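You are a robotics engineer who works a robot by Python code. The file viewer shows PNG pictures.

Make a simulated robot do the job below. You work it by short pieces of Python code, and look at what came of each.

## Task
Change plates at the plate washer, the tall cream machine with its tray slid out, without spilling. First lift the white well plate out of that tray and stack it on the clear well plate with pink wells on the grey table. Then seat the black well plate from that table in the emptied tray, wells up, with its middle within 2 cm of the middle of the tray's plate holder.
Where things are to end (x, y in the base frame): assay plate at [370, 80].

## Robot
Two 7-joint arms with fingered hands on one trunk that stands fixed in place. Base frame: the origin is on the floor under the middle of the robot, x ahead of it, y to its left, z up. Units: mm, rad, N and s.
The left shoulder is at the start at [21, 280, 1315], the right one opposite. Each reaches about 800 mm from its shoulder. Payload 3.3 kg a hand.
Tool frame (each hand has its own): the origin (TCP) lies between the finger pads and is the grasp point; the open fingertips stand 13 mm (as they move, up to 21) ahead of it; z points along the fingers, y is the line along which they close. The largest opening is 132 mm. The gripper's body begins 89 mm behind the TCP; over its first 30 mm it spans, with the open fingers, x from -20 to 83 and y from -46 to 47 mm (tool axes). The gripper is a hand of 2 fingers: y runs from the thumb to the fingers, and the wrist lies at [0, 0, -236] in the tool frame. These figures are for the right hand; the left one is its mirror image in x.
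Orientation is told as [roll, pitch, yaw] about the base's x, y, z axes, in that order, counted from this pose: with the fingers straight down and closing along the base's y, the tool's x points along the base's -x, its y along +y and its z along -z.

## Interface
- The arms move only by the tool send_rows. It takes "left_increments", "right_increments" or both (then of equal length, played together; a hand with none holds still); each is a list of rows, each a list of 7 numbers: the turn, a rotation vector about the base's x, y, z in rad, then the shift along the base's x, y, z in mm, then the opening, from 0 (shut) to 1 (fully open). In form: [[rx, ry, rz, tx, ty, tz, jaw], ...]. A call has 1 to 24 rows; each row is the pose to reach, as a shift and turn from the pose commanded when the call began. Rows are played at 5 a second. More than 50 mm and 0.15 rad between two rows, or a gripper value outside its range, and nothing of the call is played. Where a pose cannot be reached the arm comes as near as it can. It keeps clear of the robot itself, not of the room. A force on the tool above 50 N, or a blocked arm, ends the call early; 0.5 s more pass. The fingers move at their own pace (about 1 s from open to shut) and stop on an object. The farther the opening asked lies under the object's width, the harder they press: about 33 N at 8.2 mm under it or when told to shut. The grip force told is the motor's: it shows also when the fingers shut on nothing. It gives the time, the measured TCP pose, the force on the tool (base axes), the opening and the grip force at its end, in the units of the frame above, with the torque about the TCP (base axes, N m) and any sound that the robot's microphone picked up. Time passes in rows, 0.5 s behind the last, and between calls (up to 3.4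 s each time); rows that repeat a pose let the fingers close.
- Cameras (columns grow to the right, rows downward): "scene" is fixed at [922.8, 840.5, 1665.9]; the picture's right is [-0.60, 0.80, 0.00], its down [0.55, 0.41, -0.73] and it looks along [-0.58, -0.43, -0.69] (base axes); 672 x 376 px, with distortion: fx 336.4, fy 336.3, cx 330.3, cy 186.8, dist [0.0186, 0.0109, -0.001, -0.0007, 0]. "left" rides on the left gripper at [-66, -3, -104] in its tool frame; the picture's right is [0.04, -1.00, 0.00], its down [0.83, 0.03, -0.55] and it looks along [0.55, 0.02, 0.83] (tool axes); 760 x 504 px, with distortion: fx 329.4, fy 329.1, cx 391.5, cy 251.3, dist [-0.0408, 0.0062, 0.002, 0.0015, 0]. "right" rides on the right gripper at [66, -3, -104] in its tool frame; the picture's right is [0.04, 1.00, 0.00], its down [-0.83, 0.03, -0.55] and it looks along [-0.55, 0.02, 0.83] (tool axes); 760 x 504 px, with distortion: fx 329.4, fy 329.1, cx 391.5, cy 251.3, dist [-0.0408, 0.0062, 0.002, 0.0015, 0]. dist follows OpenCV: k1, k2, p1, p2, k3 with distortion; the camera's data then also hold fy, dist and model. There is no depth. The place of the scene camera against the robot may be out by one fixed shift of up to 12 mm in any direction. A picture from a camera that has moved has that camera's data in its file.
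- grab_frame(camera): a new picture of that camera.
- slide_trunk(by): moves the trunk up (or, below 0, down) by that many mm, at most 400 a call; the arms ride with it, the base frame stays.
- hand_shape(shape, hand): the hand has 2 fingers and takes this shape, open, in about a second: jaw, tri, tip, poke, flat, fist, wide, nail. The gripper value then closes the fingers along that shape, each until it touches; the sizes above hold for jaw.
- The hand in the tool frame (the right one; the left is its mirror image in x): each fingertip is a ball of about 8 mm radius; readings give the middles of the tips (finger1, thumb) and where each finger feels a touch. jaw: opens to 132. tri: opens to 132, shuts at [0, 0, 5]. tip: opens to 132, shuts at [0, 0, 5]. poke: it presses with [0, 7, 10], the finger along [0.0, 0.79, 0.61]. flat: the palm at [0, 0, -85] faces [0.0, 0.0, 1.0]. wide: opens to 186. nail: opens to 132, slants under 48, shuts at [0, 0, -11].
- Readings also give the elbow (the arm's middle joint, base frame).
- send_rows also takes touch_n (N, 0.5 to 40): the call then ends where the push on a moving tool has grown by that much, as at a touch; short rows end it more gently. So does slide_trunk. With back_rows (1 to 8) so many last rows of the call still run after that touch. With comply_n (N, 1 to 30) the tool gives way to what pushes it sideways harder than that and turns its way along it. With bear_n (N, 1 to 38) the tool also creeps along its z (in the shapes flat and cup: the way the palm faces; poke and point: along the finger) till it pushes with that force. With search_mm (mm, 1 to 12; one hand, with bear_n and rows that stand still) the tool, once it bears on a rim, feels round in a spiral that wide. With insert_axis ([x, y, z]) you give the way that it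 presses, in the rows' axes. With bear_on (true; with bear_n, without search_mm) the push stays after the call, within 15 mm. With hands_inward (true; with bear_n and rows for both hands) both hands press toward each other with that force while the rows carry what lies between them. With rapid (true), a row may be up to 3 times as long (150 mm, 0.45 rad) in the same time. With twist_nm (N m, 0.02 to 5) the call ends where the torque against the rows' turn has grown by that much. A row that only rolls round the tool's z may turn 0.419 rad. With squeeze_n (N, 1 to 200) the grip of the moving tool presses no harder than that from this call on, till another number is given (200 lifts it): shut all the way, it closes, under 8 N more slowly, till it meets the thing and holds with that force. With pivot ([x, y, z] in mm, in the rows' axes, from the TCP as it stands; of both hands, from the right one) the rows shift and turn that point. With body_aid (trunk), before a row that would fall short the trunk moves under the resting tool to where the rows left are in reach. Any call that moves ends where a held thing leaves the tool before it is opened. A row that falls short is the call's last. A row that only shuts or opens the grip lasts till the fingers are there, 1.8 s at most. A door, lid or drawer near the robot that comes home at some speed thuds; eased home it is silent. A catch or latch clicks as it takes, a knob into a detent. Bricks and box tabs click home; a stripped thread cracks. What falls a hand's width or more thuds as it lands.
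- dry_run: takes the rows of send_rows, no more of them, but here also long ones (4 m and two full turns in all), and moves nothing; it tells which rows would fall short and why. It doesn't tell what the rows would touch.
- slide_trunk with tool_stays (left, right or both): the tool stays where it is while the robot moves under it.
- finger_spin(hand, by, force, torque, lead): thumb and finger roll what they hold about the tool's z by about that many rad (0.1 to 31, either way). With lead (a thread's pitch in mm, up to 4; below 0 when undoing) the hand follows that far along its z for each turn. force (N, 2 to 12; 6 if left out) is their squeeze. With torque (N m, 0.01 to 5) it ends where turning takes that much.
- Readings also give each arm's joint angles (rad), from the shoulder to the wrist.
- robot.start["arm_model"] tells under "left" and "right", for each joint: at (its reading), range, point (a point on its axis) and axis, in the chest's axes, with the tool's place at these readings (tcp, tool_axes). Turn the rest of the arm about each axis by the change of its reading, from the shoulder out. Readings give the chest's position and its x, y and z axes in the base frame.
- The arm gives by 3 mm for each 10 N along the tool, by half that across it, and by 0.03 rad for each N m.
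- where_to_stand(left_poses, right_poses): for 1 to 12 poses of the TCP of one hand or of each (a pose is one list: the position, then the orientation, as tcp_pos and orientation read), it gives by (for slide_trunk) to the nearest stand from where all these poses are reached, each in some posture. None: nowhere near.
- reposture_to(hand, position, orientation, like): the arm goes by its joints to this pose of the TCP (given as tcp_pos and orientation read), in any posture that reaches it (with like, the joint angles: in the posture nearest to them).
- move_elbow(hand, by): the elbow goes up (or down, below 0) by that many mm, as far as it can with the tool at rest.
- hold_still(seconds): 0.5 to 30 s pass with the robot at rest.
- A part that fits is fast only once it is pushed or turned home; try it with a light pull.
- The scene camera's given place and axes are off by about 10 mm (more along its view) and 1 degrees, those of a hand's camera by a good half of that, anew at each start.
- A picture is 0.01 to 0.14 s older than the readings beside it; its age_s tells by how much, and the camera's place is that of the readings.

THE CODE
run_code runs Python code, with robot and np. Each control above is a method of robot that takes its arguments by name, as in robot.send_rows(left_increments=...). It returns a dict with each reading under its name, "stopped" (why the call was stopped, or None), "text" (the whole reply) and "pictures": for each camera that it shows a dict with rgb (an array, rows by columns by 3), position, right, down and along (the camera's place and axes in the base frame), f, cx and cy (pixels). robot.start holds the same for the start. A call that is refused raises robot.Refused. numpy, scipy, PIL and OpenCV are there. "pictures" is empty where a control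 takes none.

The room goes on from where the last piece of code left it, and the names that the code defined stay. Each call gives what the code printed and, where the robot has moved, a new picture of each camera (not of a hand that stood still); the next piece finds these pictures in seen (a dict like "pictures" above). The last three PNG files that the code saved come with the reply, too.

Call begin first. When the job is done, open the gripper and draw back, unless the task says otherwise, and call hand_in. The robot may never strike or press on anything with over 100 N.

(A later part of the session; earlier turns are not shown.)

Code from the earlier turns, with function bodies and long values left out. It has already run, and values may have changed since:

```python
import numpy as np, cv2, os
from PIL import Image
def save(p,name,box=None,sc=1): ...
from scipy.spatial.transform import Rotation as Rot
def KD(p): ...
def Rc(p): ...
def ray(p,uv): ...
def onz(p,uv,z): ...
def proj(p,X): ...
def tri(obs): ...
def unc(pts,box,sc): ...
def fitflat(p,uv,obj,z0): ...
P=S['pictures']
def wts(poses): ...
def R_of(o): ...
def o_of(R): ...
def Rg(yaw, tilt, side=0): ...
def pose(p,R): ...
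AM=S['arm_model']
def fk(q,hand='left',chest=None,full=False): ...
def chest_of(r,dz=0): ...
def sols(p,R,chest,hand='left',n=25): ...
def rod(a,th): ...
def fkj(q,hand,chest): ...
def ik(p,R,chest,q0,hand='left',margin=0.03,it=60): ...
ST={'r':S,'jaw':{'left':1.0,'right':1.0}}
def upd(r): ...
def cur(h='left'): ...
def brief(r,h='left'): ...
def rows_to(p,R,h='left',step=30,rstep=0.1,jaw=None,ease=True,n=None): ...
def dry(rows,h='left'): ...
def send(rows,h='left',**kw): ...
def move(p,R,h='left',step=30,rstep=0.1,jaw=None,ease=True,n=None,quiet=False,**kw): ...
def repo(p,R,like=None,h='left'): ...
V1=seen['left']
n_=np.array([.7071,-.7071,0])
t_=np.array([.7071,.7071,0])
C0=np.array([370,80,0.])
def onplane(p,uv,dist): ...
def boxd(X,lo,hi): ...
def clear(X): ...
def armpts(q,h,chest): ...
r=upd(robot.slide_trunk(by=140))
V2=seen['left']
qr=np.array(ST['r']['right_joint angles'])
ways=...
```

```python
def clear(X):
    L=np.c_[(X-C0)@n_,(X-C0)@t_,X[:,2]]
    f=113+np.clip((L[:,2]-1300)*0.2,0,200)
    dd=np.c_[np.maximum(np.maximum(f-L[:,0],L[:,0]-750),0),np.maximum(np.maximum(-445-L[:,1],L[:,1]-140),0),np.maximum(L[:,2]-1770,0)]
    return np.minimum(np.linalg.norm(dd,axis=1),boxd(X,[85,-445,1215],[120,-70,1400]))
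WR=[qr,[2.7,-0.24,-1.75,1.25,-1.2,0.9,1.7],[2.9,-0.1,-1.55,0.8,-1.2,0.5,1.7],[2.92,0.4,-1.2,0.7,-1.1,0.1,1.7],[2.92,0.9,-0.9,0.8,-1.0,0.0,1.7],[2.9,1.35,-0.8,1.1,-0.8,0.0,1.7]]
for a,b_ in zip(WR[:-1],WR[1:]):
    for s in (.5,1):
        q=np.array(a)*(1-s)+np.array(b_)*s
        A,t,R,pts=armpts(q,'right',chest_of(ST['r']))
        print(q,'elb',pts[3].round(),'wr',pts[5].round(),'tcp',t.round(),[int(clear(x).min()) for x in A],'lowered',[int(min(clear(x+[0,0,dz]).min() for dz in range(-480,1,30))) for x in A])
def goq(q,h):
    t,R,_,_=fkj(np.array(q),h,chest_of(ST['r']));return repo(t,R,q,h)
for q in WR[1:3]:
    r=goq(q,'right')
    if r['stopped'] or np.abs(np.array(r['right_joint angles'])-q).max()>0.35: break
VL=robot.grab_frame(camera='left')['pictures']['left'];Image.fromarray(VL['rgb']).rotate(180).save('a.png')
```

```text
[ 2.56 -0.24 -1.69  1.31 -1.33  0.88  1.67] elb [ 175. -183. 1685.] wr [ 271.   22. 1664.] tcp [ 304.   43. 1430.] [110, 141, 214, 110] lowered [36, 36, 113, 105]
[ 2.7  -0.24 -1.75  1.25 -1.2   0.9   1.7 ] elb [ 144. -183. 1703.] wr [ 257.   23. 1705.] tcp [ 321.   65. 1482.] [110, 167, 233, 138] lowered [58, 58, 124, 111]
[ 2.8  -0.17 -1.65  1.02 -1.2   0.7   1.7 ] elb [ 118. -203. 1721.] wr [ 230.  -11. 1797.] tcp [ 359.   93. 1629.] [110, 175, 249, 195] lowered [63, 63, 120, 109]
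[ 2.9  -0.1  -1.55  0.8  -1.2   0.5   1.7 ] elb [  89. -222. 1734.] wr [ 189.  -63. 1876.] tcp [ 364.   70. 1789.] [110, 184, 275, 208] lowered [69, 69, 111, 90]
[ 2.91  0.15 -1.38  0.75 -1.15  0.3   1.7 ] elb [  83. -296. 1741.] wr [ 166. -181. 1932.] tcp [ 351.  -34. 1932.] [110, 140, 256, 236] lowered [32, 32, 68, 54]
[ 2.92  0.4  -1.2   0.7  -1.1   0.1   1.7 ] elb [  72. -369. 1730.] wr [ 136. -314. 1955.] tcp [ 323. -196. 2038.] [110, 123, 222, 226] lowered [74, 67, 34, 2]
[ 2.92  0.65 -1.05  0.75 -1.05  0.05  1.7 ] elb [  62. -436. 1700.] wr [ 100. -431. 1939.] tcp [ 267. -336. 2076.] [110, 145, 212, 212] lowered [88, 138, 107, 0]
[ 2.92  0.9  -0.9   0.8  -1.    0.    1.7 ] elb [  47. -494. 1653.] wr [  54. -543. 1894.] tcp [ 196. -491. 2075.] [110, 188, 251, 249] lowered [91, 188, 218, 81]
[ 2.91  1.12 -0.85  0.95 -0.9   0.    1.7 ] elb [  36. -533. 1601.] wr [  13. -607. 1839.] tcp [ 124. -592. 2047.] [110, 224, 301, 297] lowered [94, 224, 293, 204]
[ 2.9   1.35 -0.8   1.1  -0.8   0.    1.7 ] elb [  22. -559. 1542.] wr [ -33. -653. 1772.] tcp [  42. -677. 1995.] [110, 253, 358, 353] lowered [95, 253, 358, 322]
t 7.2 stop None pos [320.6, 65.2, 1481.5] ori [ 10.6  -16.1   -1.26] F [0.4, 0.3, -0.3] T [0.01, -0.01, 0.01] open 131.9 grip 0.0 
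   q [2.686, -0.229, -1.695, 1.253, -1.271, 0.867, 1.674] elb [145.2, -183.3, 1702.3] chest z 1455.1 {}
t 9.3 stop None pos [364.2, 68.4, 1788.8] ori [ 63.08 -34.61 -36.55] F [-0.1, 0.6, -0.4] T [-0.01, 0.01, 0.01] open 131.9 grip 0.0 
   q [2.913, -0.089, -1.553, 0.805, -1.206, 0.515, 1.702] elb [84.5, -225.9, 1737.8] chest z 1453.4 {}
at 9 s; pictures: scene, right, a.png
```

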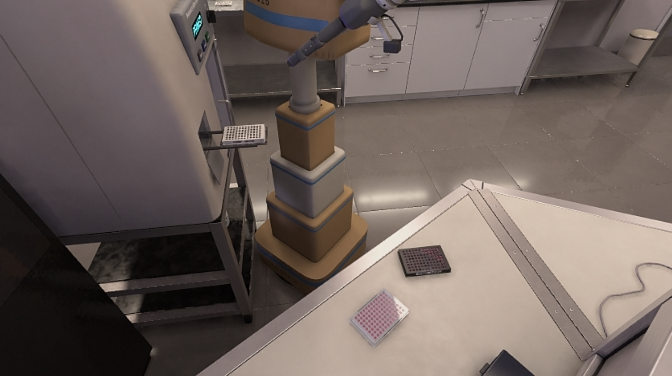

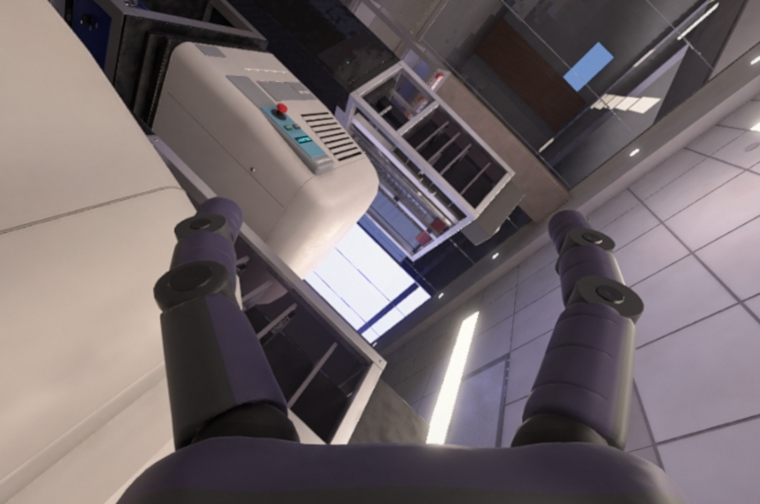

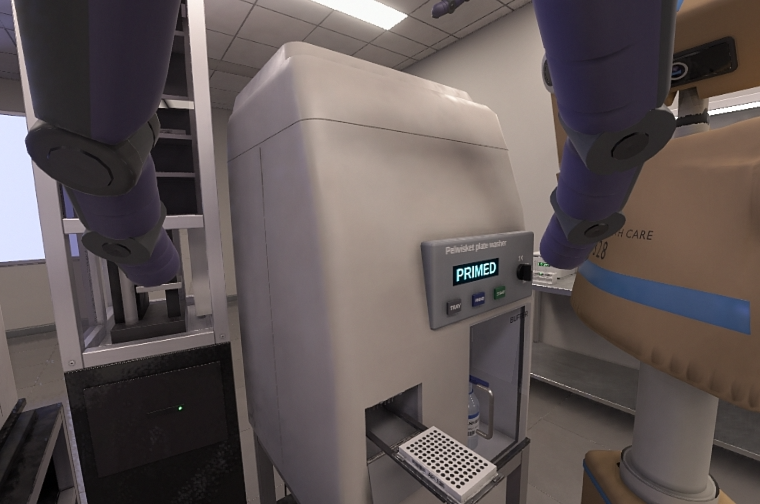

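```python
for q in WR[3:]:
    r=goq(q,'right')
    if r['stopped'] or np.abs(np.array(r['right_joint angles'])-q).max()>0.35: break
VL=robot.grab_frame(camera='left')['pictures']['left'];Image.fromarray(VL['rgb']).rotate(180).save('a.png')
```

```text
t 10.7 stop None pos [321.2, -197.1, 2035.9] ori [110.64  -9.63 -61.31] F [-0.4, 0.1, -0.2] T [0.01, -0.02, 0.01] open 131.9 grip 0.1 
   q [2.93, 0.407, -1.197, 0.703, -1.114, 0.101, 1.7] elb [68.9, -371.1, 1728.5] chest z 1453.7 {}
Traceback (most recent call last):
  File "code17", line 3, in <module>
    r=goq(q,'right')
  File "code16", line 14, in goq
    t,R,_,_=fkj(np.array(q),h,chest_of(ST['r']));return repo(t,R,q,h)
                                                        ~~~~^^^^^^^^^
  File "code11", line 4, in repo
    r=upd(robot.reposture_to(hand=h,position=[float(x) for x in p],orientation=[float(x) for x in o_of(R)],**kw));brief(r,h);return r
          ~~~~~~~~~~~~~~~~~~^^^^^^^^^^^^^^^^^^^^^^^^^^^^^^^^^^^^^^^^^^^^^^^^^^^^^^^^^^^^^^^^^^^^^^^^^^^^^^^^^^^^
Refused: it found no way there; nothing moved
at 11 s; pictures: scene, right
```

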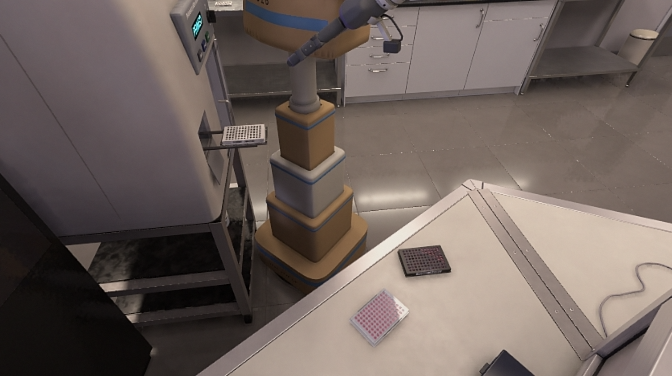

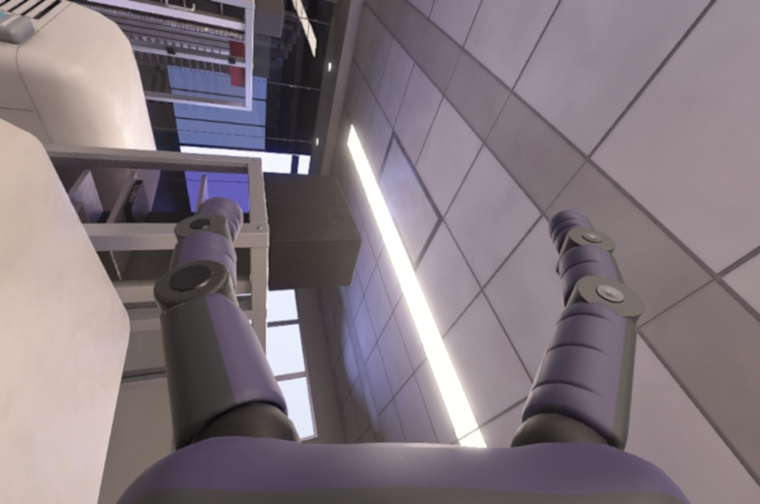

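```python
def pathclear(q0,q1,h):
    return np.min([[clear(x).min() for x in armpts(np.array(q0)*(1-s)+np.array(q1)*s,h,chest_of(ST['r']))[0]] for s in np.linspace(0,1,8)],axis=0).round()
for q in ([2.85,0.85,-0.9,1.0,-0.9,0.2,1.7],[2.85,0.75,-1.0,0.9,-1.0,0.3,1.7],[2.9,1.35,-0.8,1.1,-0.8,0.0,1.7]):
    c=pathclear(ST['r']['right_joint angles'],q,'right');print(q,c)
    if c.min()<100: continue
    try:
        r=goq(q,'right');break
    except robot.Refused as e: print(e)
```

```text
[2.85, 0.85, -0.9, 1.0, -0.9, 0.2, 1.7] [111. 127. 209. 211.]
t 14.4 stop None pos [165.9, -361.2, 2081.8] ori [138.37 -11.57 -53.69] F [0.6, 1.0, -0.2] T [0.03, 0.03, 0.01] open 132.0 grip 0.0 
   q [2.824, -0.082, 1.176, 1.162, -0.089, -1.665, -0.613] elb [100.6, -282.3, 1735.0] chest z 1453.9 {}
at 14 s; pictures: scene, right
```

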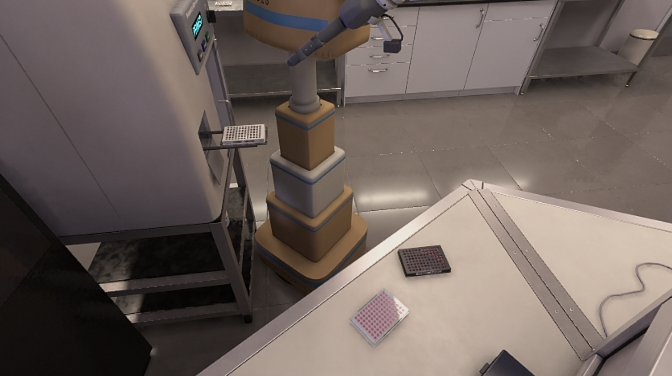

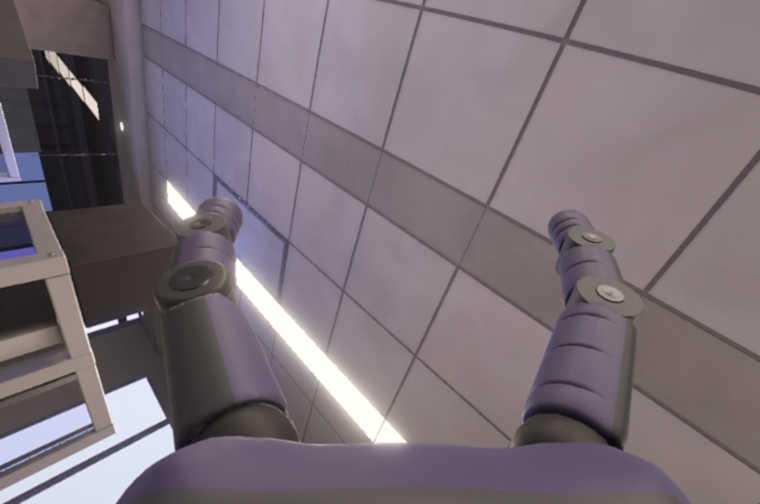

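```python
qr=np.array(ST['r']['right_joint angles'])
A,t,R,pts=armpts(qr,'right',chest_of(ST['r']));print(pts.round(),t,[int(clear(x).min()) for x in A])
def qrows(q0,q1,h,n):
    ch=chest_of(ST['r']);t0,R0_,_,_=fkj(np.array(q0),h,ch);rows=[]
    for s in np.arange(1,n+1)/n:
        t,R,_,_=fkj(np.array(q0)*(1-s)+np.array(q1)*s,h,ch)
        rows.append([*map(float,Rot.from_matrix(R@R0_.T).as_rotvec()),*map(float,t-t0),ST['jaw'][h]])
    return rows
for q1 in ([2.9,0.5,0.9,1.0,-0.089,-1.3,-0.613],[2.9,1.0,0.6,1.0,-0.089,-1.0,-0.613]):
    for s in (.5,1):
        q=qr*(1-s)+np.array(q1)*s
        A,t,R,pts=armpts(q,'right',chest_of(ST['r']))
        print(q,'elb',pts[3].round(),'wr',pts[5].round(),'tcp',t.round(),[int(clear(x).min()) for x in A],'lowered',[int(min(clear(x+[0,0,dz]).min() for dz in range(-480,1,30))) for x in A])
    print(dry(qrows(qr,q1,'right',20),'right'))
```

```text
[[  20. -216. 1455.]
 [  20. -282. 1455.]
 [  47. -275. 1537.]
 [ 100. -284. 1736.]
 [  75. -433. 1868.]
 [  56. -488. 1908.]
 [  80. -459. 1949.]] [ 160.59 -366.73 2082.04] [110, 122, 175, 232]
[ 2.86  0.21  1.04  1.08 -0.09 -1.48 -0.61] elb [  83. -366. 1727.] wr [  -2. -583. 1865.] tcp [ 105. -550. 2073.] [110, 113, 237, 300] lowered [69, 73, 226, 187]
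[ 2.9   0.5   0.9   1.   -0.09 -1.3  -0.61] elb [  61. -441. 1696.] wr [ -54. -664. 1798.] tcp [  38. -721. 2008.] [110, 148, 314, 381] lowered [90, 142, 314, 356]
every row is in reach
right fingertips at the last pose, as now bent (base frame): [[-22.0, -735.0, 2037.0], [113.0, -697.0, 1989.0]]
[ 2.86  0.46  0.89  1.08 -0.09 -1.33 -0.61] elb [  72. -431. 1701.] wr [ -52. -650. 1799.] tcp [  42. -708. 2008.] [110, 134, 303, 370] lowered [86, 127, 303, 343]
[ 2.9   1.    0.6   1.   -0.09 -1.   -0.61] elb [  31. -536. 1600.] wr [-142. -739. 1637.] tcp [-116. -933. 1771.] [110, 229, 426, 496] lowered [96, 229, 426, 496]
every row is in reach
right fingertips at the last pose, as now bent (base frame): [[-180.0, -926.0, 1796.0], [-39.0, -936.0, 1752.0]]
at 14 s; pictures: scene
```

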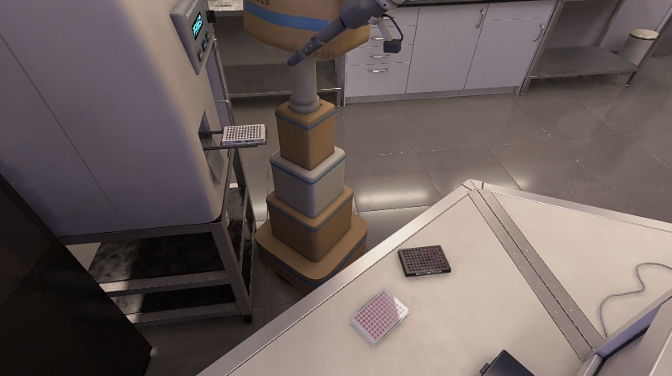

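```python
r=send(qrows(qr,[2.9,0.5,0.9,1.0,-0.089,-1.3,-0.613],'right',14),'right');brief(r,'right')
def rc():
    A,t,R,pts=armpts(ST['r']['right_joint angles'],'right',chest_of(ST['r']))
    print('right elb',pts[3].round(),'wr',pts[5].round(),'tcp',t.round(),[int(clear(x).min()) for x in A],'lowered',[int(min(clear(x+[0,0,dz]).min() for dz in range(-480,1,30))) for x in A])
rc()
```

```text
t 17.8 stop None pos [43.0, -717.7, 2008.8] ori [159.51  18.79 -80.84] F [0.1, -0.2, 0.7] T [0.02, 0.02, 0.03] open 132.0 grip 0.1 
   q [2.896, 0.503, 0.895, 0.998, -0.098, -1.299, -0.597] elb [60.8, -439.2, 1696.4] chest z 1454.5 {}
right elb [  60. -443. 1696.] wr [ -56. -664. 1798.] tcp [  37. -722. 2008.] [112, 149, 316, 383] lowered [91, 143, 316, 357]
at 18 s; pictures: scene, right
```

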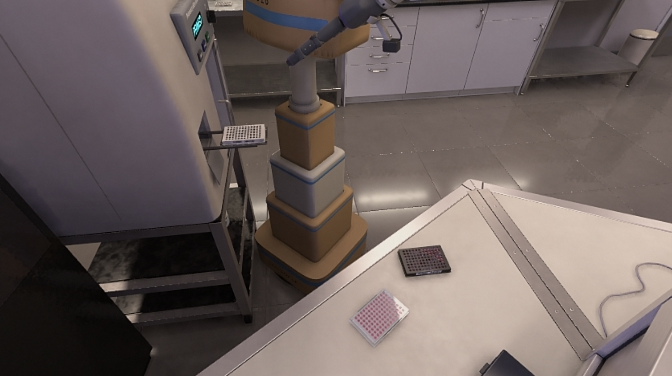

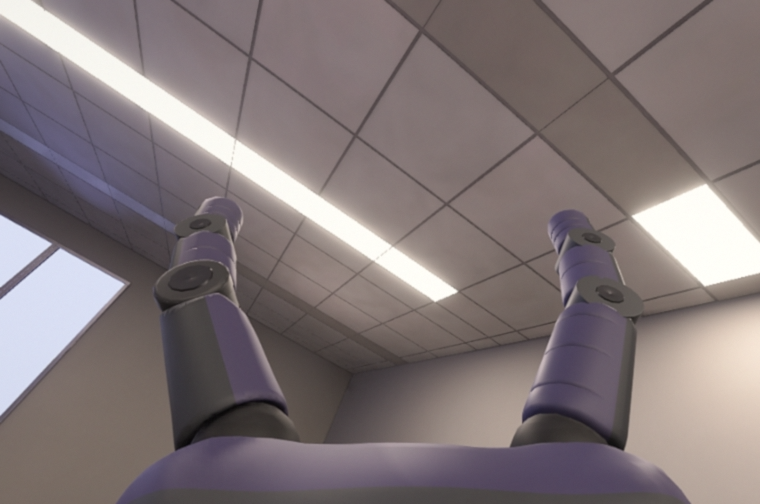

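```python
r=send(qrows(ST['r']['right_joint angles'],[2.85,0.9,0.7,1.0,-0.089,-1.1,-0.613],'right',12),'right');brief(r,'right');rc()
for p,R in [([400,330,1200],Rg(-45,-50)),([370,80,1130],Rg(-45,-50)),([370,80,1050],Rg(-45,-50))]:
    s=sols(p,R,chest_of(ST['r']),n=60);print(p,len(s))
    for m,q,e in s[:6]: print('  ',round(m,2),q,e)
```

```text
t 21.6 stop None pos [-46.6, -898.8, 1825.0] ori [ 154.35   43.72 -105.42] F [-0.1, 0.1, 0.7] T [0.03, 0.0, 0.01] open 132.0 grip 0.0 
   q [2.848, 0.867, 0.73, 1.038, -0.04, -1.121, -0.677] elb [49.7, -515.8, 1629.6] chest z 1454.5 {}
right elb [  49. -518. 1627.] wr [-109. -733. 1669.] tcp [ -50. -903. 1823.] [111, 205, 398, 469] lowered [94, 205, 398, 469]
[400, 330, 1200] 20
   0.28 [ 0.03  1.09  0.2   2.05 -1.17 -0.    2.72] [  50.84  537.79 1327.74]
   0.26 [-0.    1.16  0.15  2.06 -1.07  0.02  2.74] [  46.84  546.16 1345.29]
   0.25 [-0.02  1.2   0.13  2.06 -1.02  0.03  2.75] [  45.46  549.75 1354.09]
   0.23 [-0.04  1.25  0.09  2.07 -0.94  0.05  2.77] [  44.05  554.58 1367.69]
   0.2 [-0.06  1.36  0.01  2.08 -0.8   0.07  2.8 ] [  43.66  561.48 1393.19]
   0.16 [ 0.05  1.5  -0.24  2.09 -0.6   0.1   2.85] [  47.78  566.78 1429.8 ]
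[370, 80, 1130] 21
   0.2 [ 0.28  0.48 -0.52  2.24 -1.08 -0.89  2.8 ] [ 114.87  399.49 1208.4 ]
   0.16 [ 0.38  0.59 -0.7   2.24 -0.92 -0.87  2.85] [ 132.    425.33 1230.78]
   0.12 [ 0.48  0.67 -0.86  2.25 -0.8  -0.86  2.88] [ 146.65  441.2  1250.5 ]
   0.08 [ 0.6   0.73 -1.04  2.25 -0.68 -0.84  2.92] [ 162.98  453.9  1273.08]
   0.07 [ 0.65  0.75 -1.1   2.25 -0.64 -0.84  2.93] [ 168.48  457.15 1280.83]
   0.07 [ 0.66  0.75 -1.12  2.25 -0.63 -0.84  2.93] [ 169.96  457.94 1282.93]
[370, 80, 1050] 16
   0.52 [-0.11  0.15 -0.2   1.99 -0.83 -0.84  1.97] [  16.45  316.83 1166.25]
   0.52 [-0.1   0.17 -0.22  2.   -0.81 -0.83  1.98] [  17.66  320.55 1166.78]
   0.51 [-0.06  0.29 -0.35  2.   -0.71 -0.8   2.06] [  30.13  351.07 1173.3 ]
   0.51 [-0.05  0.3  -0.37  2.   -0.7  -0.8   2.08] [  32.14  355.12 1174.48]
   0.5 [ 0.11  0.53 -0.69  2.02 -0.48 -0.74  2.25] [  70.48  409.11 1200.26]
   0.49 [ 0.29  0.66 -0.97  2.02 -0.32 -0.72  2.38] [ 105.48  436.85 1226.95]
at 22 s; pictures: scene, right
```

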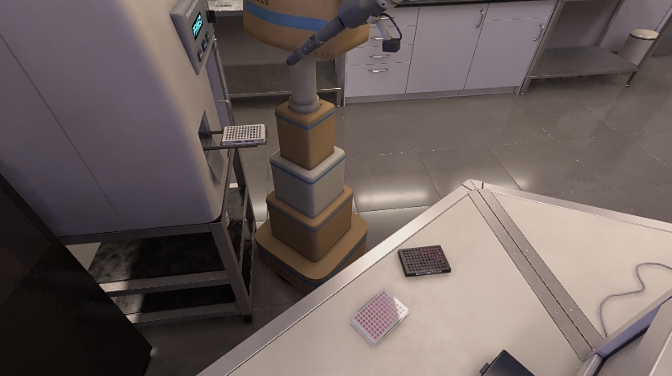

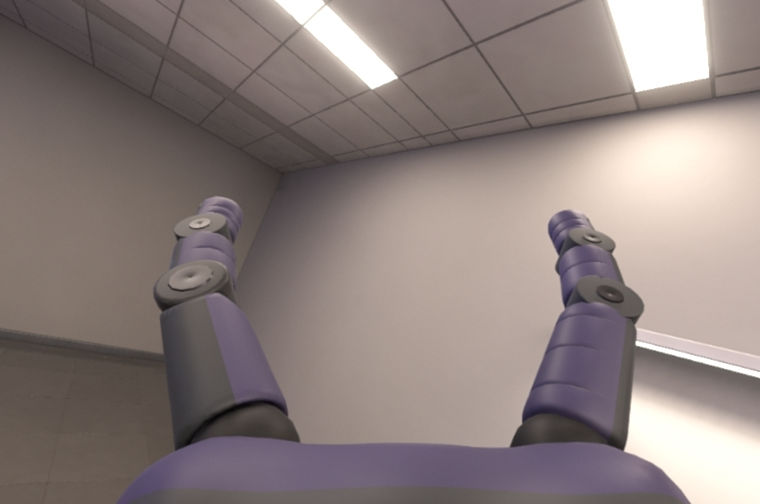

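```python
ql=np.array(ST['r']['left_joint angles'])
q1,e=ik(np.array([420,340,1200.]),Rg(-45,-50),chest_of(ST['r']),np.array([0.0,1.15,0.15,2.06,-1.0,0.02,2.7]));print(q1,e)
for s in np.linspace(0,1,9):
    q=ql*(1-s)+q1*s;A,t,R,pts=armpts(q,'left',chest_of(ST['r']))
    print(q,'elb',pts[3].round(),'wr',pts[5].round(),'tcp',t.round(),R[:,2],[int(clear(x).min()) for x in A])
qm=(ql+q1)/2
rows=qrows(ql,qm,'left',20);print(dry(rows))
print(max(np.linalg.norm((Rot.from_rotvec(a[:3])*Rot.from_rotvec(b_[:3]).inv()).as_rotvec()) for a,b_ in zip(rows[1:],rows[:-1])))
```

```text
[ 0.14  1.18  0.01  1.95 -1.06  0.05  2.7 ] 0.07421007123993126
[-0.59  2.23  0.2   1.04  0.03  1.6  -0.13] elb [ 143.  504. 1592.] wr [ 395.  603. 1585.] tcp [ 426.  425. 1433.] [ 0.13 -0.75 -0.65] [475, 587, 577, 372]
[-0.5   2.1   0.18  1.16 -0.11  1.41  0.23] elb [ 115.  526. 1575.] wr [ 365.  625. 1549.] tcp [ 438.  444. 1415.] [ 0.31 -0.76 -0.57] [475, 611, 602, 383]
[-0.41  1.97  0.15  1.27 -0.24  1.21  0.58] elb [  91.  544. 1552.] wr [ 340.  634. 1510.] tcp [ 444.  460. 1388.] [ 0.44 -0.74 -0.51] [475, 625, 612, 391]
[-0.32  1.83  0.13  1.38 -0.38  1.02  0.93] elb [  70.  557. 1524.] wr [ 321.  629. 1470.] tcp [ 447.  466. 1354.] [ 0.53 -0.69 -0.49] [475, 628, 608, 390]
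[-0.23  1.7   0.11  1.5  -0.51  0.83  1.29] elb [  56.  565. 1491.] wr [ 308.  613. 1432.] tcp [ 445.  460. 1316.] [ 0.58 -0.65 -0.49] [475, 620, 592, 377]
[-0.13  1.57  0.08  1.61 -0.65  0.63  1.64] elb [  47.  568. 1456.] wr [ 300.  586. 1400.] tcp [ 440.  441. 1277.] [ 0.59 -0.62 -0.52] [475, 603, 565, 358]
[-0.04  1.44  0.06  1.73 -0.79  0.44  2.  ] elb [  46.  566. 1420.] wr [ 296.  551. 1376.] tcp [ 433.  412. 1244.] [ 0.58 -0.59 -0.56] [475, 579, 532, 333]
[ 0.05  1.31  0.04  1.84 -0.92  0.25  2.35] elb [  51.  559. 1385.] wr [ 294.  511. 1360.] tcp [ 426.  377. 1217.] [ 0.56 -0.57 -0.6 ] [475, 551, 496, 303]
[ 0.14  1.18  0.01  1.95 -1.06  0.05  2.7 ] elb [  63.  547. 1351.] wr [ 292.  468. 1352.] tcp [ 420.  340. 1200.] [ 0.54 -0.54 -0.64] [475, 520, 459, 273]
every row is in reach
left fingertips at the last pose, as now bent (base frame): [[482.0, 440.0, 1374.0], [421.0, 484.0, 1246.0]]
0.10841720189734201
at 22 s; pictures: scene
```

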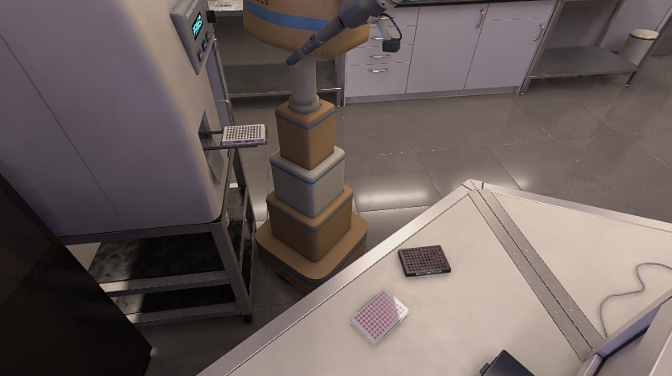

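```python
r=send(rows);brief(r)
if not r['stopped']:
    r=send(qrows(r['left_joint angles'],q1,'left',20));brief(r)
```

```text
t 26.7 stop None pos [448.8, 465.5, 1312.1] ori [  60.16   -5.21 -135.28] F [0.1, 0.6, 0.5] T [0.01, 0.01, 0.0] open 131.9 grip 0.1 
   q [-0.421, 1.669, 0.374, 1.468, -0.635, 0.813, 1.213] elb [58.1, 570.4, 1480.2] chest z 1454.1 {}
t 31.2 stop None pos [423.2, 342.4, 1197.4] ori [  0.   -49.9  -44.81] F [0.6, -0.1, -0.6] T [0.0, -0.01, -0.02] open 131.9 grip 0.1 
   q [-0.66, 1.768, 0.229, 2.011, -0.257, 0.175, 2.939] elb [80.9, 564.9, 1486.4] chest z 1454.7 {}
at 31 s; pictures: scene, left
```

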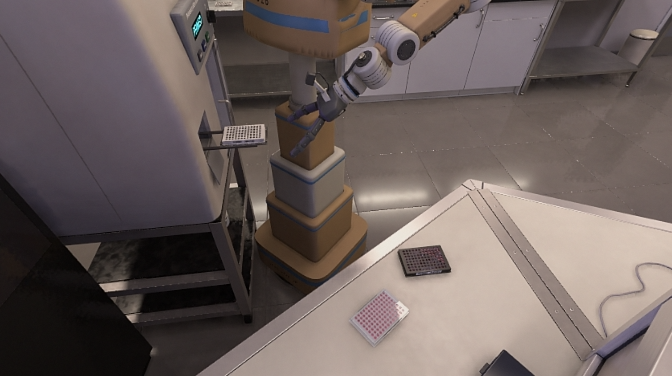

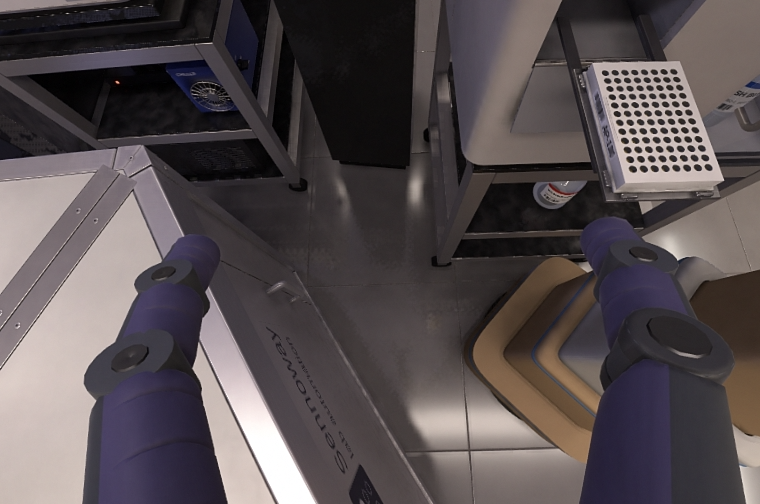

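```python
V3=seen['left']
r=upd(robot.move_elbow(hand='left',by=-170));brief(r)
```

```text
t 32.4 stop None pos [423.6, 342.8, 1197.2] ori [  0.11 -49.9  -44.81] F [0.2, 0.1, 0.6] T [0.0, 0.0, 0.02] open 131.9 grip 0.0 
   q [-0.913, 1.676, 0.597, 2.007, -0.414, 0.166, 2.897] elb [71.3, 566.9, 1460.3] chest z 1450.4 {}
at 32 s; pictures: scene
```

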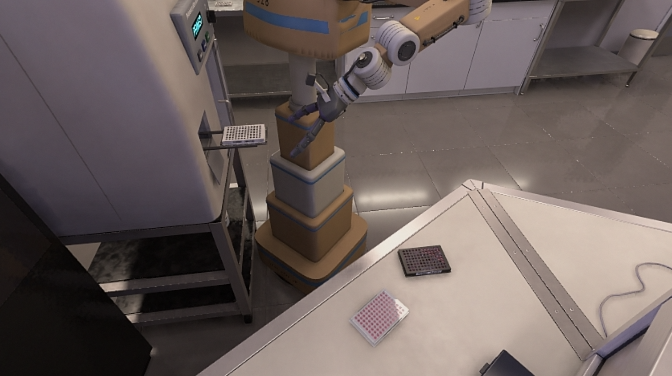

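```python
r=move([420,460,1240],Rg(-35,-50),step=40)
q2,e=ik(np.array([440,470,1200.]),Rg(-30,-50),chest_of(ST['r']),np.array([0.14,1.1,0.01,1.8,-1.06,0.05,2.6]));print(q2,e)
if e<1: r=goq(q2,'left')
```

```text
t 33.8 stop None pos [417.6, 459.8, 1242.0] ori [ -0.57 -49.96 -34.55] F [0.0, 0.8, -0.3] T [-0.03, 0.02, 0.02] open 131.9 grip 0.1 
   q [-0.702, 1.424, 0.789, 1.792, -0.887, 0.307, 2.751] elb [21.4, 571.0, 1426.1] chest z 1454.9 {}
[-0.08  1.25  0.25  1.67 -1.    0.13  2.62] 0.00546686938891461
t 35.3 stop None pos [439.7, 469.4, 1199.5] ori [  0.11 -50.02 -30.19] F [-0.4, 0.3, 0.5] T [-0.02, 0.04, -0.01] open 131.9 grip 0.2 
   q [-0.134, 1.271, 0.291, 1.703, -0.981, 0.134, 2.651] elb [34.9, 560.7, 1372.7] chest z 1452.0 {}
at 35 s; pictures: scene, left
```

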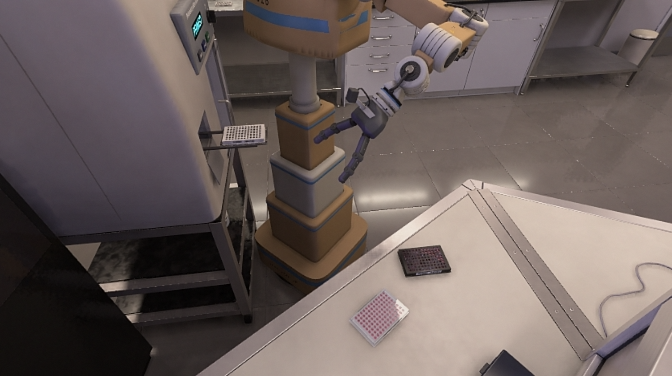

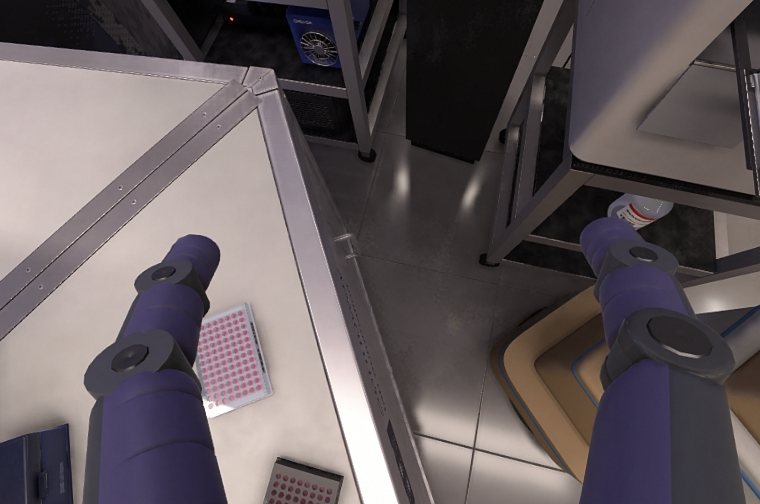

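```python
def sim(way,q=None,n=8,show=True):
    # way: list of (p,yaw,tilt,chest z)
    q=np.array(ST['r']['left_joint angles']) if q is None else q
    ch=chest_of(ST['r'])
    for a,b_ in zip(way[:-1],way[1:]):
        for s in np.arange(1,n+1)/n:
            p=np.array(a[0])*(1-s)+np.array(b_[0])*s;y,tl,cz=[a[i]*(1-s)+b_[i]*s for i in (1,2,3)]
            c=(np.array([ch[0][0],ch[0][1],cz]),ch[1]);q,e=ik(p,Rg(y,tl),c,q)
            if show and (s in(.5,1) or e>1):print(p.round(),round(y),round(cz),q,'e',round(e,1),'elb',fkj(q,'left',c)[2][3].round())
    return q
sim([([440,470,1200],-30,-50,1452),([470,560,1200],-10,-50,1452),([470,560,1000],-10,-50,1252),([470,560,1000],-10,-50,1070),([520,686,960],-10,-50,1070),([520,686,894],-10,-50,1070)])
print()
sim([([440,470,1200],-30,-50,1452),([380,250,1120],-45,-50,1452),([370,80,1100],-45,-50,1452),([370,80,1050],-45,-50,1452)])
```

```text
[ 455.  515. 1200.] -20 1452 [-0.08  1.27  0.24  1.61 -0.93  0.06  2.71] e 0.0 elb [  38.  558. 1374.]
[ 470.  560. 1200.] -10 1452 [-0.    1.27  0.18  1.53 -0.89 -0.03  2.77] e 0.0 elb [  45.  558. 1373.]
[ 470.  560. 1100.] -10 1352 [-0.    1.27  0.18  1.53 -0.89 -0.03  2.77] e 0.0 elb [  45.  558. 1273.]
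[ 470.  560. 1000.] -10 1252 [-0.    1.27  0.18  1.53 -0.89 -0.03  2.77] e 0.0 elb [  45.  558. 1173.]
[ 470.  560. 1000.] -10 1161 [ 0.15  1.46  0.15  1.58 -1.02  0.05  2.97] e 0.1 elb [  49.  568. 1140.]
[ 470.  560. 1000.] -10 1070 [ 1.19  1.38 -0.46  1.42 -1.44 -0.02  2.94] e 0.1 elb [  88.  562. 1072.]
[495. 623. 980.] -10 1070 [ 1.5   1.25 -0.71  0.84 -1.44 -0.05  2.49] e 0.1 elb [ 129.  548. 1087.]
[520. 686. 960.] -10 1070 [ 1.94  0.99 -2.31  0.28 -0.69  1.03  2.87] e 0.0 elb [ 190.  509. 1119.]
[520. 686. 927.] -10 1070 [ 1.85  1.03 -2.16  0.32 -0.72  0.94  2.8 ] e 0.0 elb [ 185.  515. 1104.]
[520. 686. 894.] -10 1070 [ 1.74  1.06 -2.03  0.36 -0.68  0.88  2.77] e 0.0 elb [ 181.  520. 1087.]

[ 410.  360. 1160.] -38 1452 [-0.13  1.13  0.15  1.98 -0.93 -0.06  2.68] e 0.0 elb [  30.  544. 1332.]
[ 380.  250. 1120.] -45 1452 [-0.02  0.94 -0.12  2.14 -0.91 -0.3   2.62] e 0.0 elb [  42.  512. 1280.]
[ 375.  165. 1110.] -45 1452 [ 0.11  0.72 -0.33  2.2  -0.94 -0.6   2.64] e 0.0 elb [  69.  464. 1234.]
[ 370.   80. 1100.] -45 1452 [ 0.16  0.46 -0.51  2.16 -0.87 -0.87  2.53] e 0.0 elb [  85.  396. 1195.]
[ 370.   80. 1075.] -45 1452 [ 0.09  0.45 -0.52  2.09 -0.72 -0.83  2.34] e 0.0 elb [  66.  391. 1188.]
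[ 370.   80. 1050.] -45 1452 [ 0.04  0.43 -0.53  2.01 -0.59 -0.77  2.19] e 0.0 elb [  53.  387. 1185.]
at 35 s; pictures: none, as the robot has not moved
```

```python
rgL=np.array(AM['left']['range'])
def marg(q): return np.minimum(q-rgL[:,0],rgL[:,1]-q)
def ikopt(p,R,c,q,iters=25):
    q,e=ik(p,R,c,q)
    for k in range(iters):
        J=fkj(q,'left',c)[3];nv=np.linalg.svd(J)[2][-1]
        cost=lambda x:np.sum(1/(marg(x)+0.02)**2)
        cands=[]
        for st in (0.15,-0.15,0.04,-0.04):
            q2,e2=ik(p,R,c,q+st*nv,it=15);cands.append((cost(q2)+e2*1000*(e2>.5),e2,q2))
        b=min(cands,key=lambda a:a[0])
        if b[0]<cost(q)+e*1000*(e>.5)-1e-3: q,e=b[2],b[1]
        else: break
    return q,e
ch=chest_of(ST['r'])
def cz(z): return (np.array([ch[0][0],ch[0][1],z]),ch[1])
for tl in (50,55,60):
  for dx in (0,-10):
    for z in (1030,1070,1110):
        q,e=ikopt(np.array([525+dx,686,894.]),Rg(-10,-tl),cz(z),np.array([1.74,1.06,-2.03,0.36,-0.68,0.88,2.77]))
        print(tl,dx,z,q,round(e,1),marg(q).min().round(2))
print()
for p,y,z in [([470,600,960],-25,1252),([470,600,960],-25,1170),([470,600,960],-25,1100),([470,600,960],-10,1170),([490,640,940],-10,1170),([490,640,940],-10,1100),([490,640,940],-25,1100),([505,665,930],-10,1100)]:
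    for q0 in ([0.0,1.27,0.18,1.53,-0.89,-0.03,2.77],[1.5,1.2,-1.5,0.7,-0.9,0.6,2.7]):
        q,e=ikopt(np.array(p,float),Rg(y,-55),cz(z),np.array(q0));print(p,y,z,q,round(e,1),marg(q).min().round(2))
```

```text
50 0 1030 [ 1.83  0.99 -2.22  0.25 -0.66  1.01  2.87] 0.1 0.14
50 0 1070 [ 1.71  1.02 -2.06  0.29 -0.64  0.93  2.82] 0.1 0.19
50 0 1110 [ 1.55  1.03 -1.95  0.29 -0.54  0.91  2.84] 0.1 0.16
50 -10 1030 [ 1.89  1.04 -2.15  0.35 -0.77  0.91  2.75] 0.2 0.25
50 -10 1070 [ 1.74  1.08 -1.98  0.37 -0.75  0.84  2.71] 0.1 0.3
50 -10 1110 [ 1.57  1.08 -1.84  0.37 -0.67  0.82  2.71] 0.1 0.29
55 0 1030 [ 1.81  1.09 -1.96  0.37 -0.76  0.86  2.7 ] 0.1 0.3
55 0 1070 [ 1.64  1.11 -1.8   0.39 -0.71  0.81  2.67] 0.0 0.33
55 0 1110 [ 1.47  1.1  -1.7   0.38 -0.59  0.82  2.71] 0.0 0.3
55 -10 1030 [ 1.83  1.14 -1.88  0.44 -0.85  0.78  2.62] 0.1 0.38
55 -10 1070 [ 1.64  1.17 -1.7   0.47 -0.79  0.73  2.6 ] 0.0 0.4
55 -10 1110 [ 1.45  1.17 -1.58  0.46 -0.68  0.74  2.62] 0.1 0.38
60 0 1030 [ 1.71  1.18 -1.68  0.47 -0.79  0.74  2.6 ] 0.0 0.4
60 0 1070 [ 1.5   1.18 -1.51  0.47 -0.73  0.73  2.58] 0.0 0.42
60 0 1110 [ 1.33  1.15 -1.43  0.43 -0.61  0.77  2.61] 0.0 0.39
60 -10 1030 [ 1.68  1.24 -1.57  0.54 -0.86  0.67  2.55] 0.1 0.46
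60 -10 1070 [ 1.45  1.24 -1.38  0.54 -0.79  0.67  2.53] 0.1 0.48
60 -10 1110 [ 1.27  1.2  -1.29  0.51 -0.68  0.7   2.54] 0.0 0.46

[470, 600, 960] -25 1252 [ 0.68  1.29 -0.75  0.88 -0.77  0.62  2.36] 0.0 0.64
[470, 600, 960] -25 1252 [ 0.68  1.29 -0.75  0.88 -0.77  0.62  2.36] 0.0 0.65
[470, 600, 960] -25 1170 [ 0.94  1.42 -0.87  1.03 -0.9   0.58  2.46] 0.1 0.54
[470, 600, 960] -25 1170 [ 0.95  1.42 -0.87  1.03 -0.9   0.58  2.46] 0.0 0.54
[470, 600, 960] -25 1100 [-0.7   1.71  0.69  1.13 -0.76  0.7   2.71] 0.0 0.29
[470, 600, 960] -25 1100 [ 1.76  1.44 -1.57  1.03 -1.02  0.6   2.51] 0.1 0.44
[470, 600, 960] -10 1170 [ 0.05  1.24  0.35  1.37 -1.03  0.04  2.61] 0.2 0.39
[470, 600, 960] -10 1170 [ 2.3   1.63 -2.39  1.47 -0.54  0.25  2.93] 0.0 0.07
[490, 640, 940] -10 1170 [ 0.51  1.29 -0.22  1.01 -0.94  0.23  2.48] 0.0 0.52
[490, 640, 940] -10 1170 [ 0.51  1.29 -0.22  1.02 -0.94  0.23  2.48] 0.0 0.52
[490, 640, 940] -10 1100 [ 0.85  1.39 -0.49  1.06 -1.04  0.24  2.59] 0.0 0.41
[490, 640, 940] -10 1100 [ 0.86  1.39 -0.49  1.06 -1.03  0.24  2.59] 0.1 0.41
[490, 640, 940] -25 1100 [ 1.82  1.2  -1.99  0.54 -0.83  0.99  2.49] 0.1 0.51
[490, 640, 940] -25 1100 [ 1.82  1.2  -1.99  0.55 -0.82  0.99  2.49] 0.0 0.51
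[505, 665, 930] -10 1100 [ 1.39  1.31 -1.15  0.75 -0.97  0.42  2.5 ] 0.0 0.5
[505, 665, 930] -10 1100 [ 1.39  1.31 -1.14  0.75 -0.97  0.42  2.5 ] 0.0 0.49
at 35 s; pictures: none, as the robot has not moved
```

```python
rows=rows_to([470,600,1190],Rg(-25,-55),step=35);print(dry(rows))
r=send(rows);brief(r)
r=upd(robot.slide_trunk(by=-180));brief(r);rc()
```

```text
every row is in reach
left fingertips at the last pose, as now bent (base frame): [[505.0, 666.0, 1188.0], [442.0, 531.0, 1188.0]]
t 37.8 stop None pos [470.4, 599.0, 1191.3] ori [  0.29 -54.95 -25.15] F [-0.7, -0.4, 0.4] T [0.0, 0.02, 0.03] open 131.9 grip 0.1 
   q [0.586, 1.288, -0.415, 0.92, -1.009, 0.483, 2.246] elb [91.7, 558.7, 1391.7] chest z 1452.3 {}
t 40.6 stop None pos [470.1, 601.8, 1010.5] ori [  0.29 -54.95 -25.15] F [-0.5, 0.5, -0.2] T [-0.02, 0.01, -0.02] open 131.9 grip 0.0 
   q [0.625, 1.197, -0.192, 0.775, -1.225, 0.325, 2.032] elb [108.7, 549.2, 1198.5] chest z 1275.1 {}
right elb [  55. -535. 1419.] wr [-112. -732. 1489.] tcp [ -53. -901. 1643.] [94, 212, 405, 469] lowered [94, 212, 405, 469]
at 41 s; pictures: scene, right, left
```

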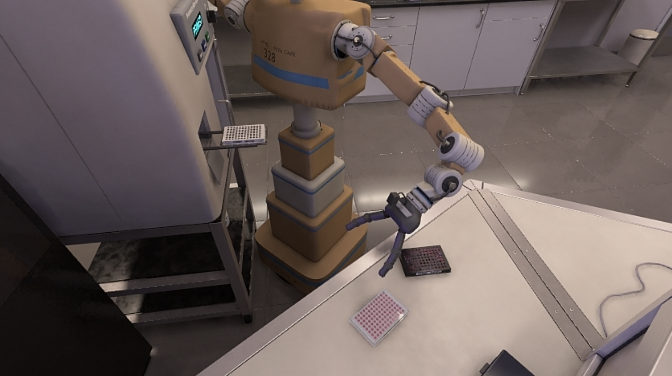

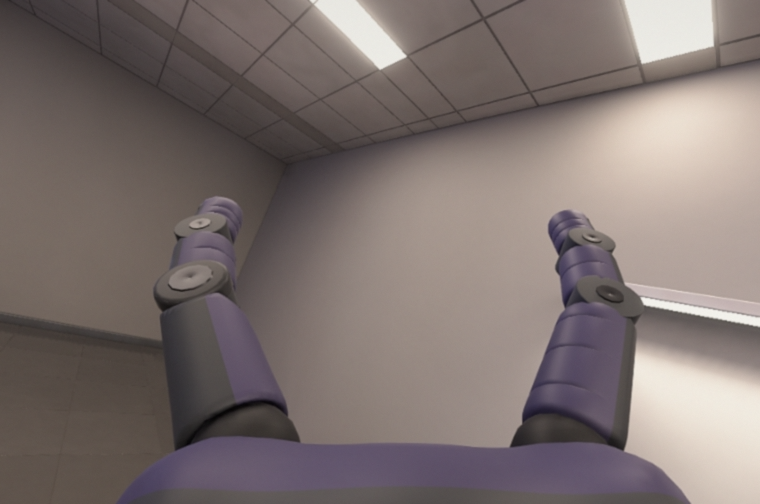

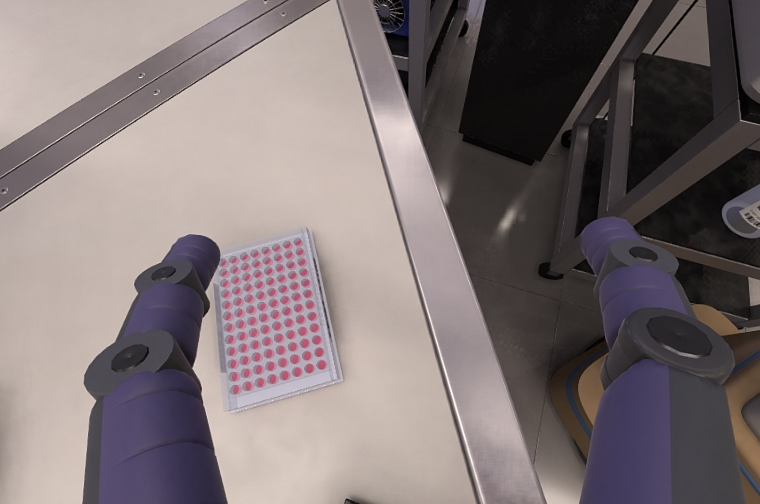

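```python
V4=seen['left']
r=upd(robot.slide_trunk(by=-110,tool_stays='left'));brief(r);rc()
rows=rows_to([505,670,985],Rg(-10,-55),step=20);print(dry(rows))
```

```text
t 42.9 stop None pos [470.2, 602.1, 1010.8] ori [  0.29 -54.95 -25.15] F [0.0, -0.2, 0.5] T [0.02, -0.02, -0.03] open 131.9 grip 0.1 
   q [0.977, 1.302, -0.26, 0.857, -1.45, 0.213, 2.176] elb [112.2, 560.4, 1139.4] chest z 1165.3 {}
right elb [  53. -547. 1288.] wr [-111. -732. 1380.] tcp [ -53. -902. 1533.] [96, 222, 414, 469] lowered [96, 222, 414, 469]
every row is in reach
left fingertips at the last pose, as now bent (base frame): [[522.0, 741.0, 982.0], [496.0, 594.0, 982.0]]
at 43 s; pictures: scene, right
```

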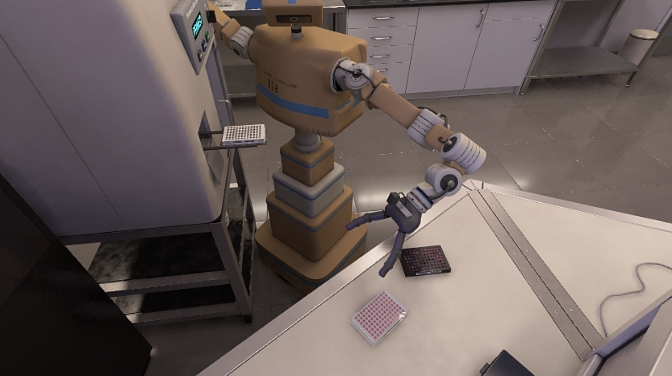

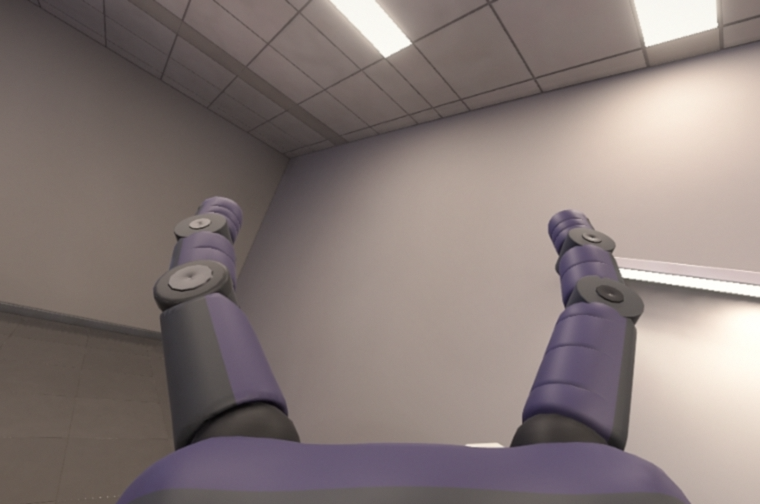

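```python
r=send(rows);brief(r)
V5=robot.grab_frame(camera='left')['pictures']['left']
save(V5,'a.png',(280,200,520,460),4)
```

```text
t 44.7 stop None pos [505.6, 667.8, 986.0] ori [ -0.52 -55.06  -9.63] F [-0.3, 0.2, -0.6] T [0.02, -0.02, 0.02] open 131.9 grip 0.1 
   q [1.176, 1.257, -0.588, 0.649, -1.19, 0.211, 2.255] elb [131.7, 551.0, 1140.3] chest z 1163.1 {}
at 45 s; pictures: scene, left, a.png
```

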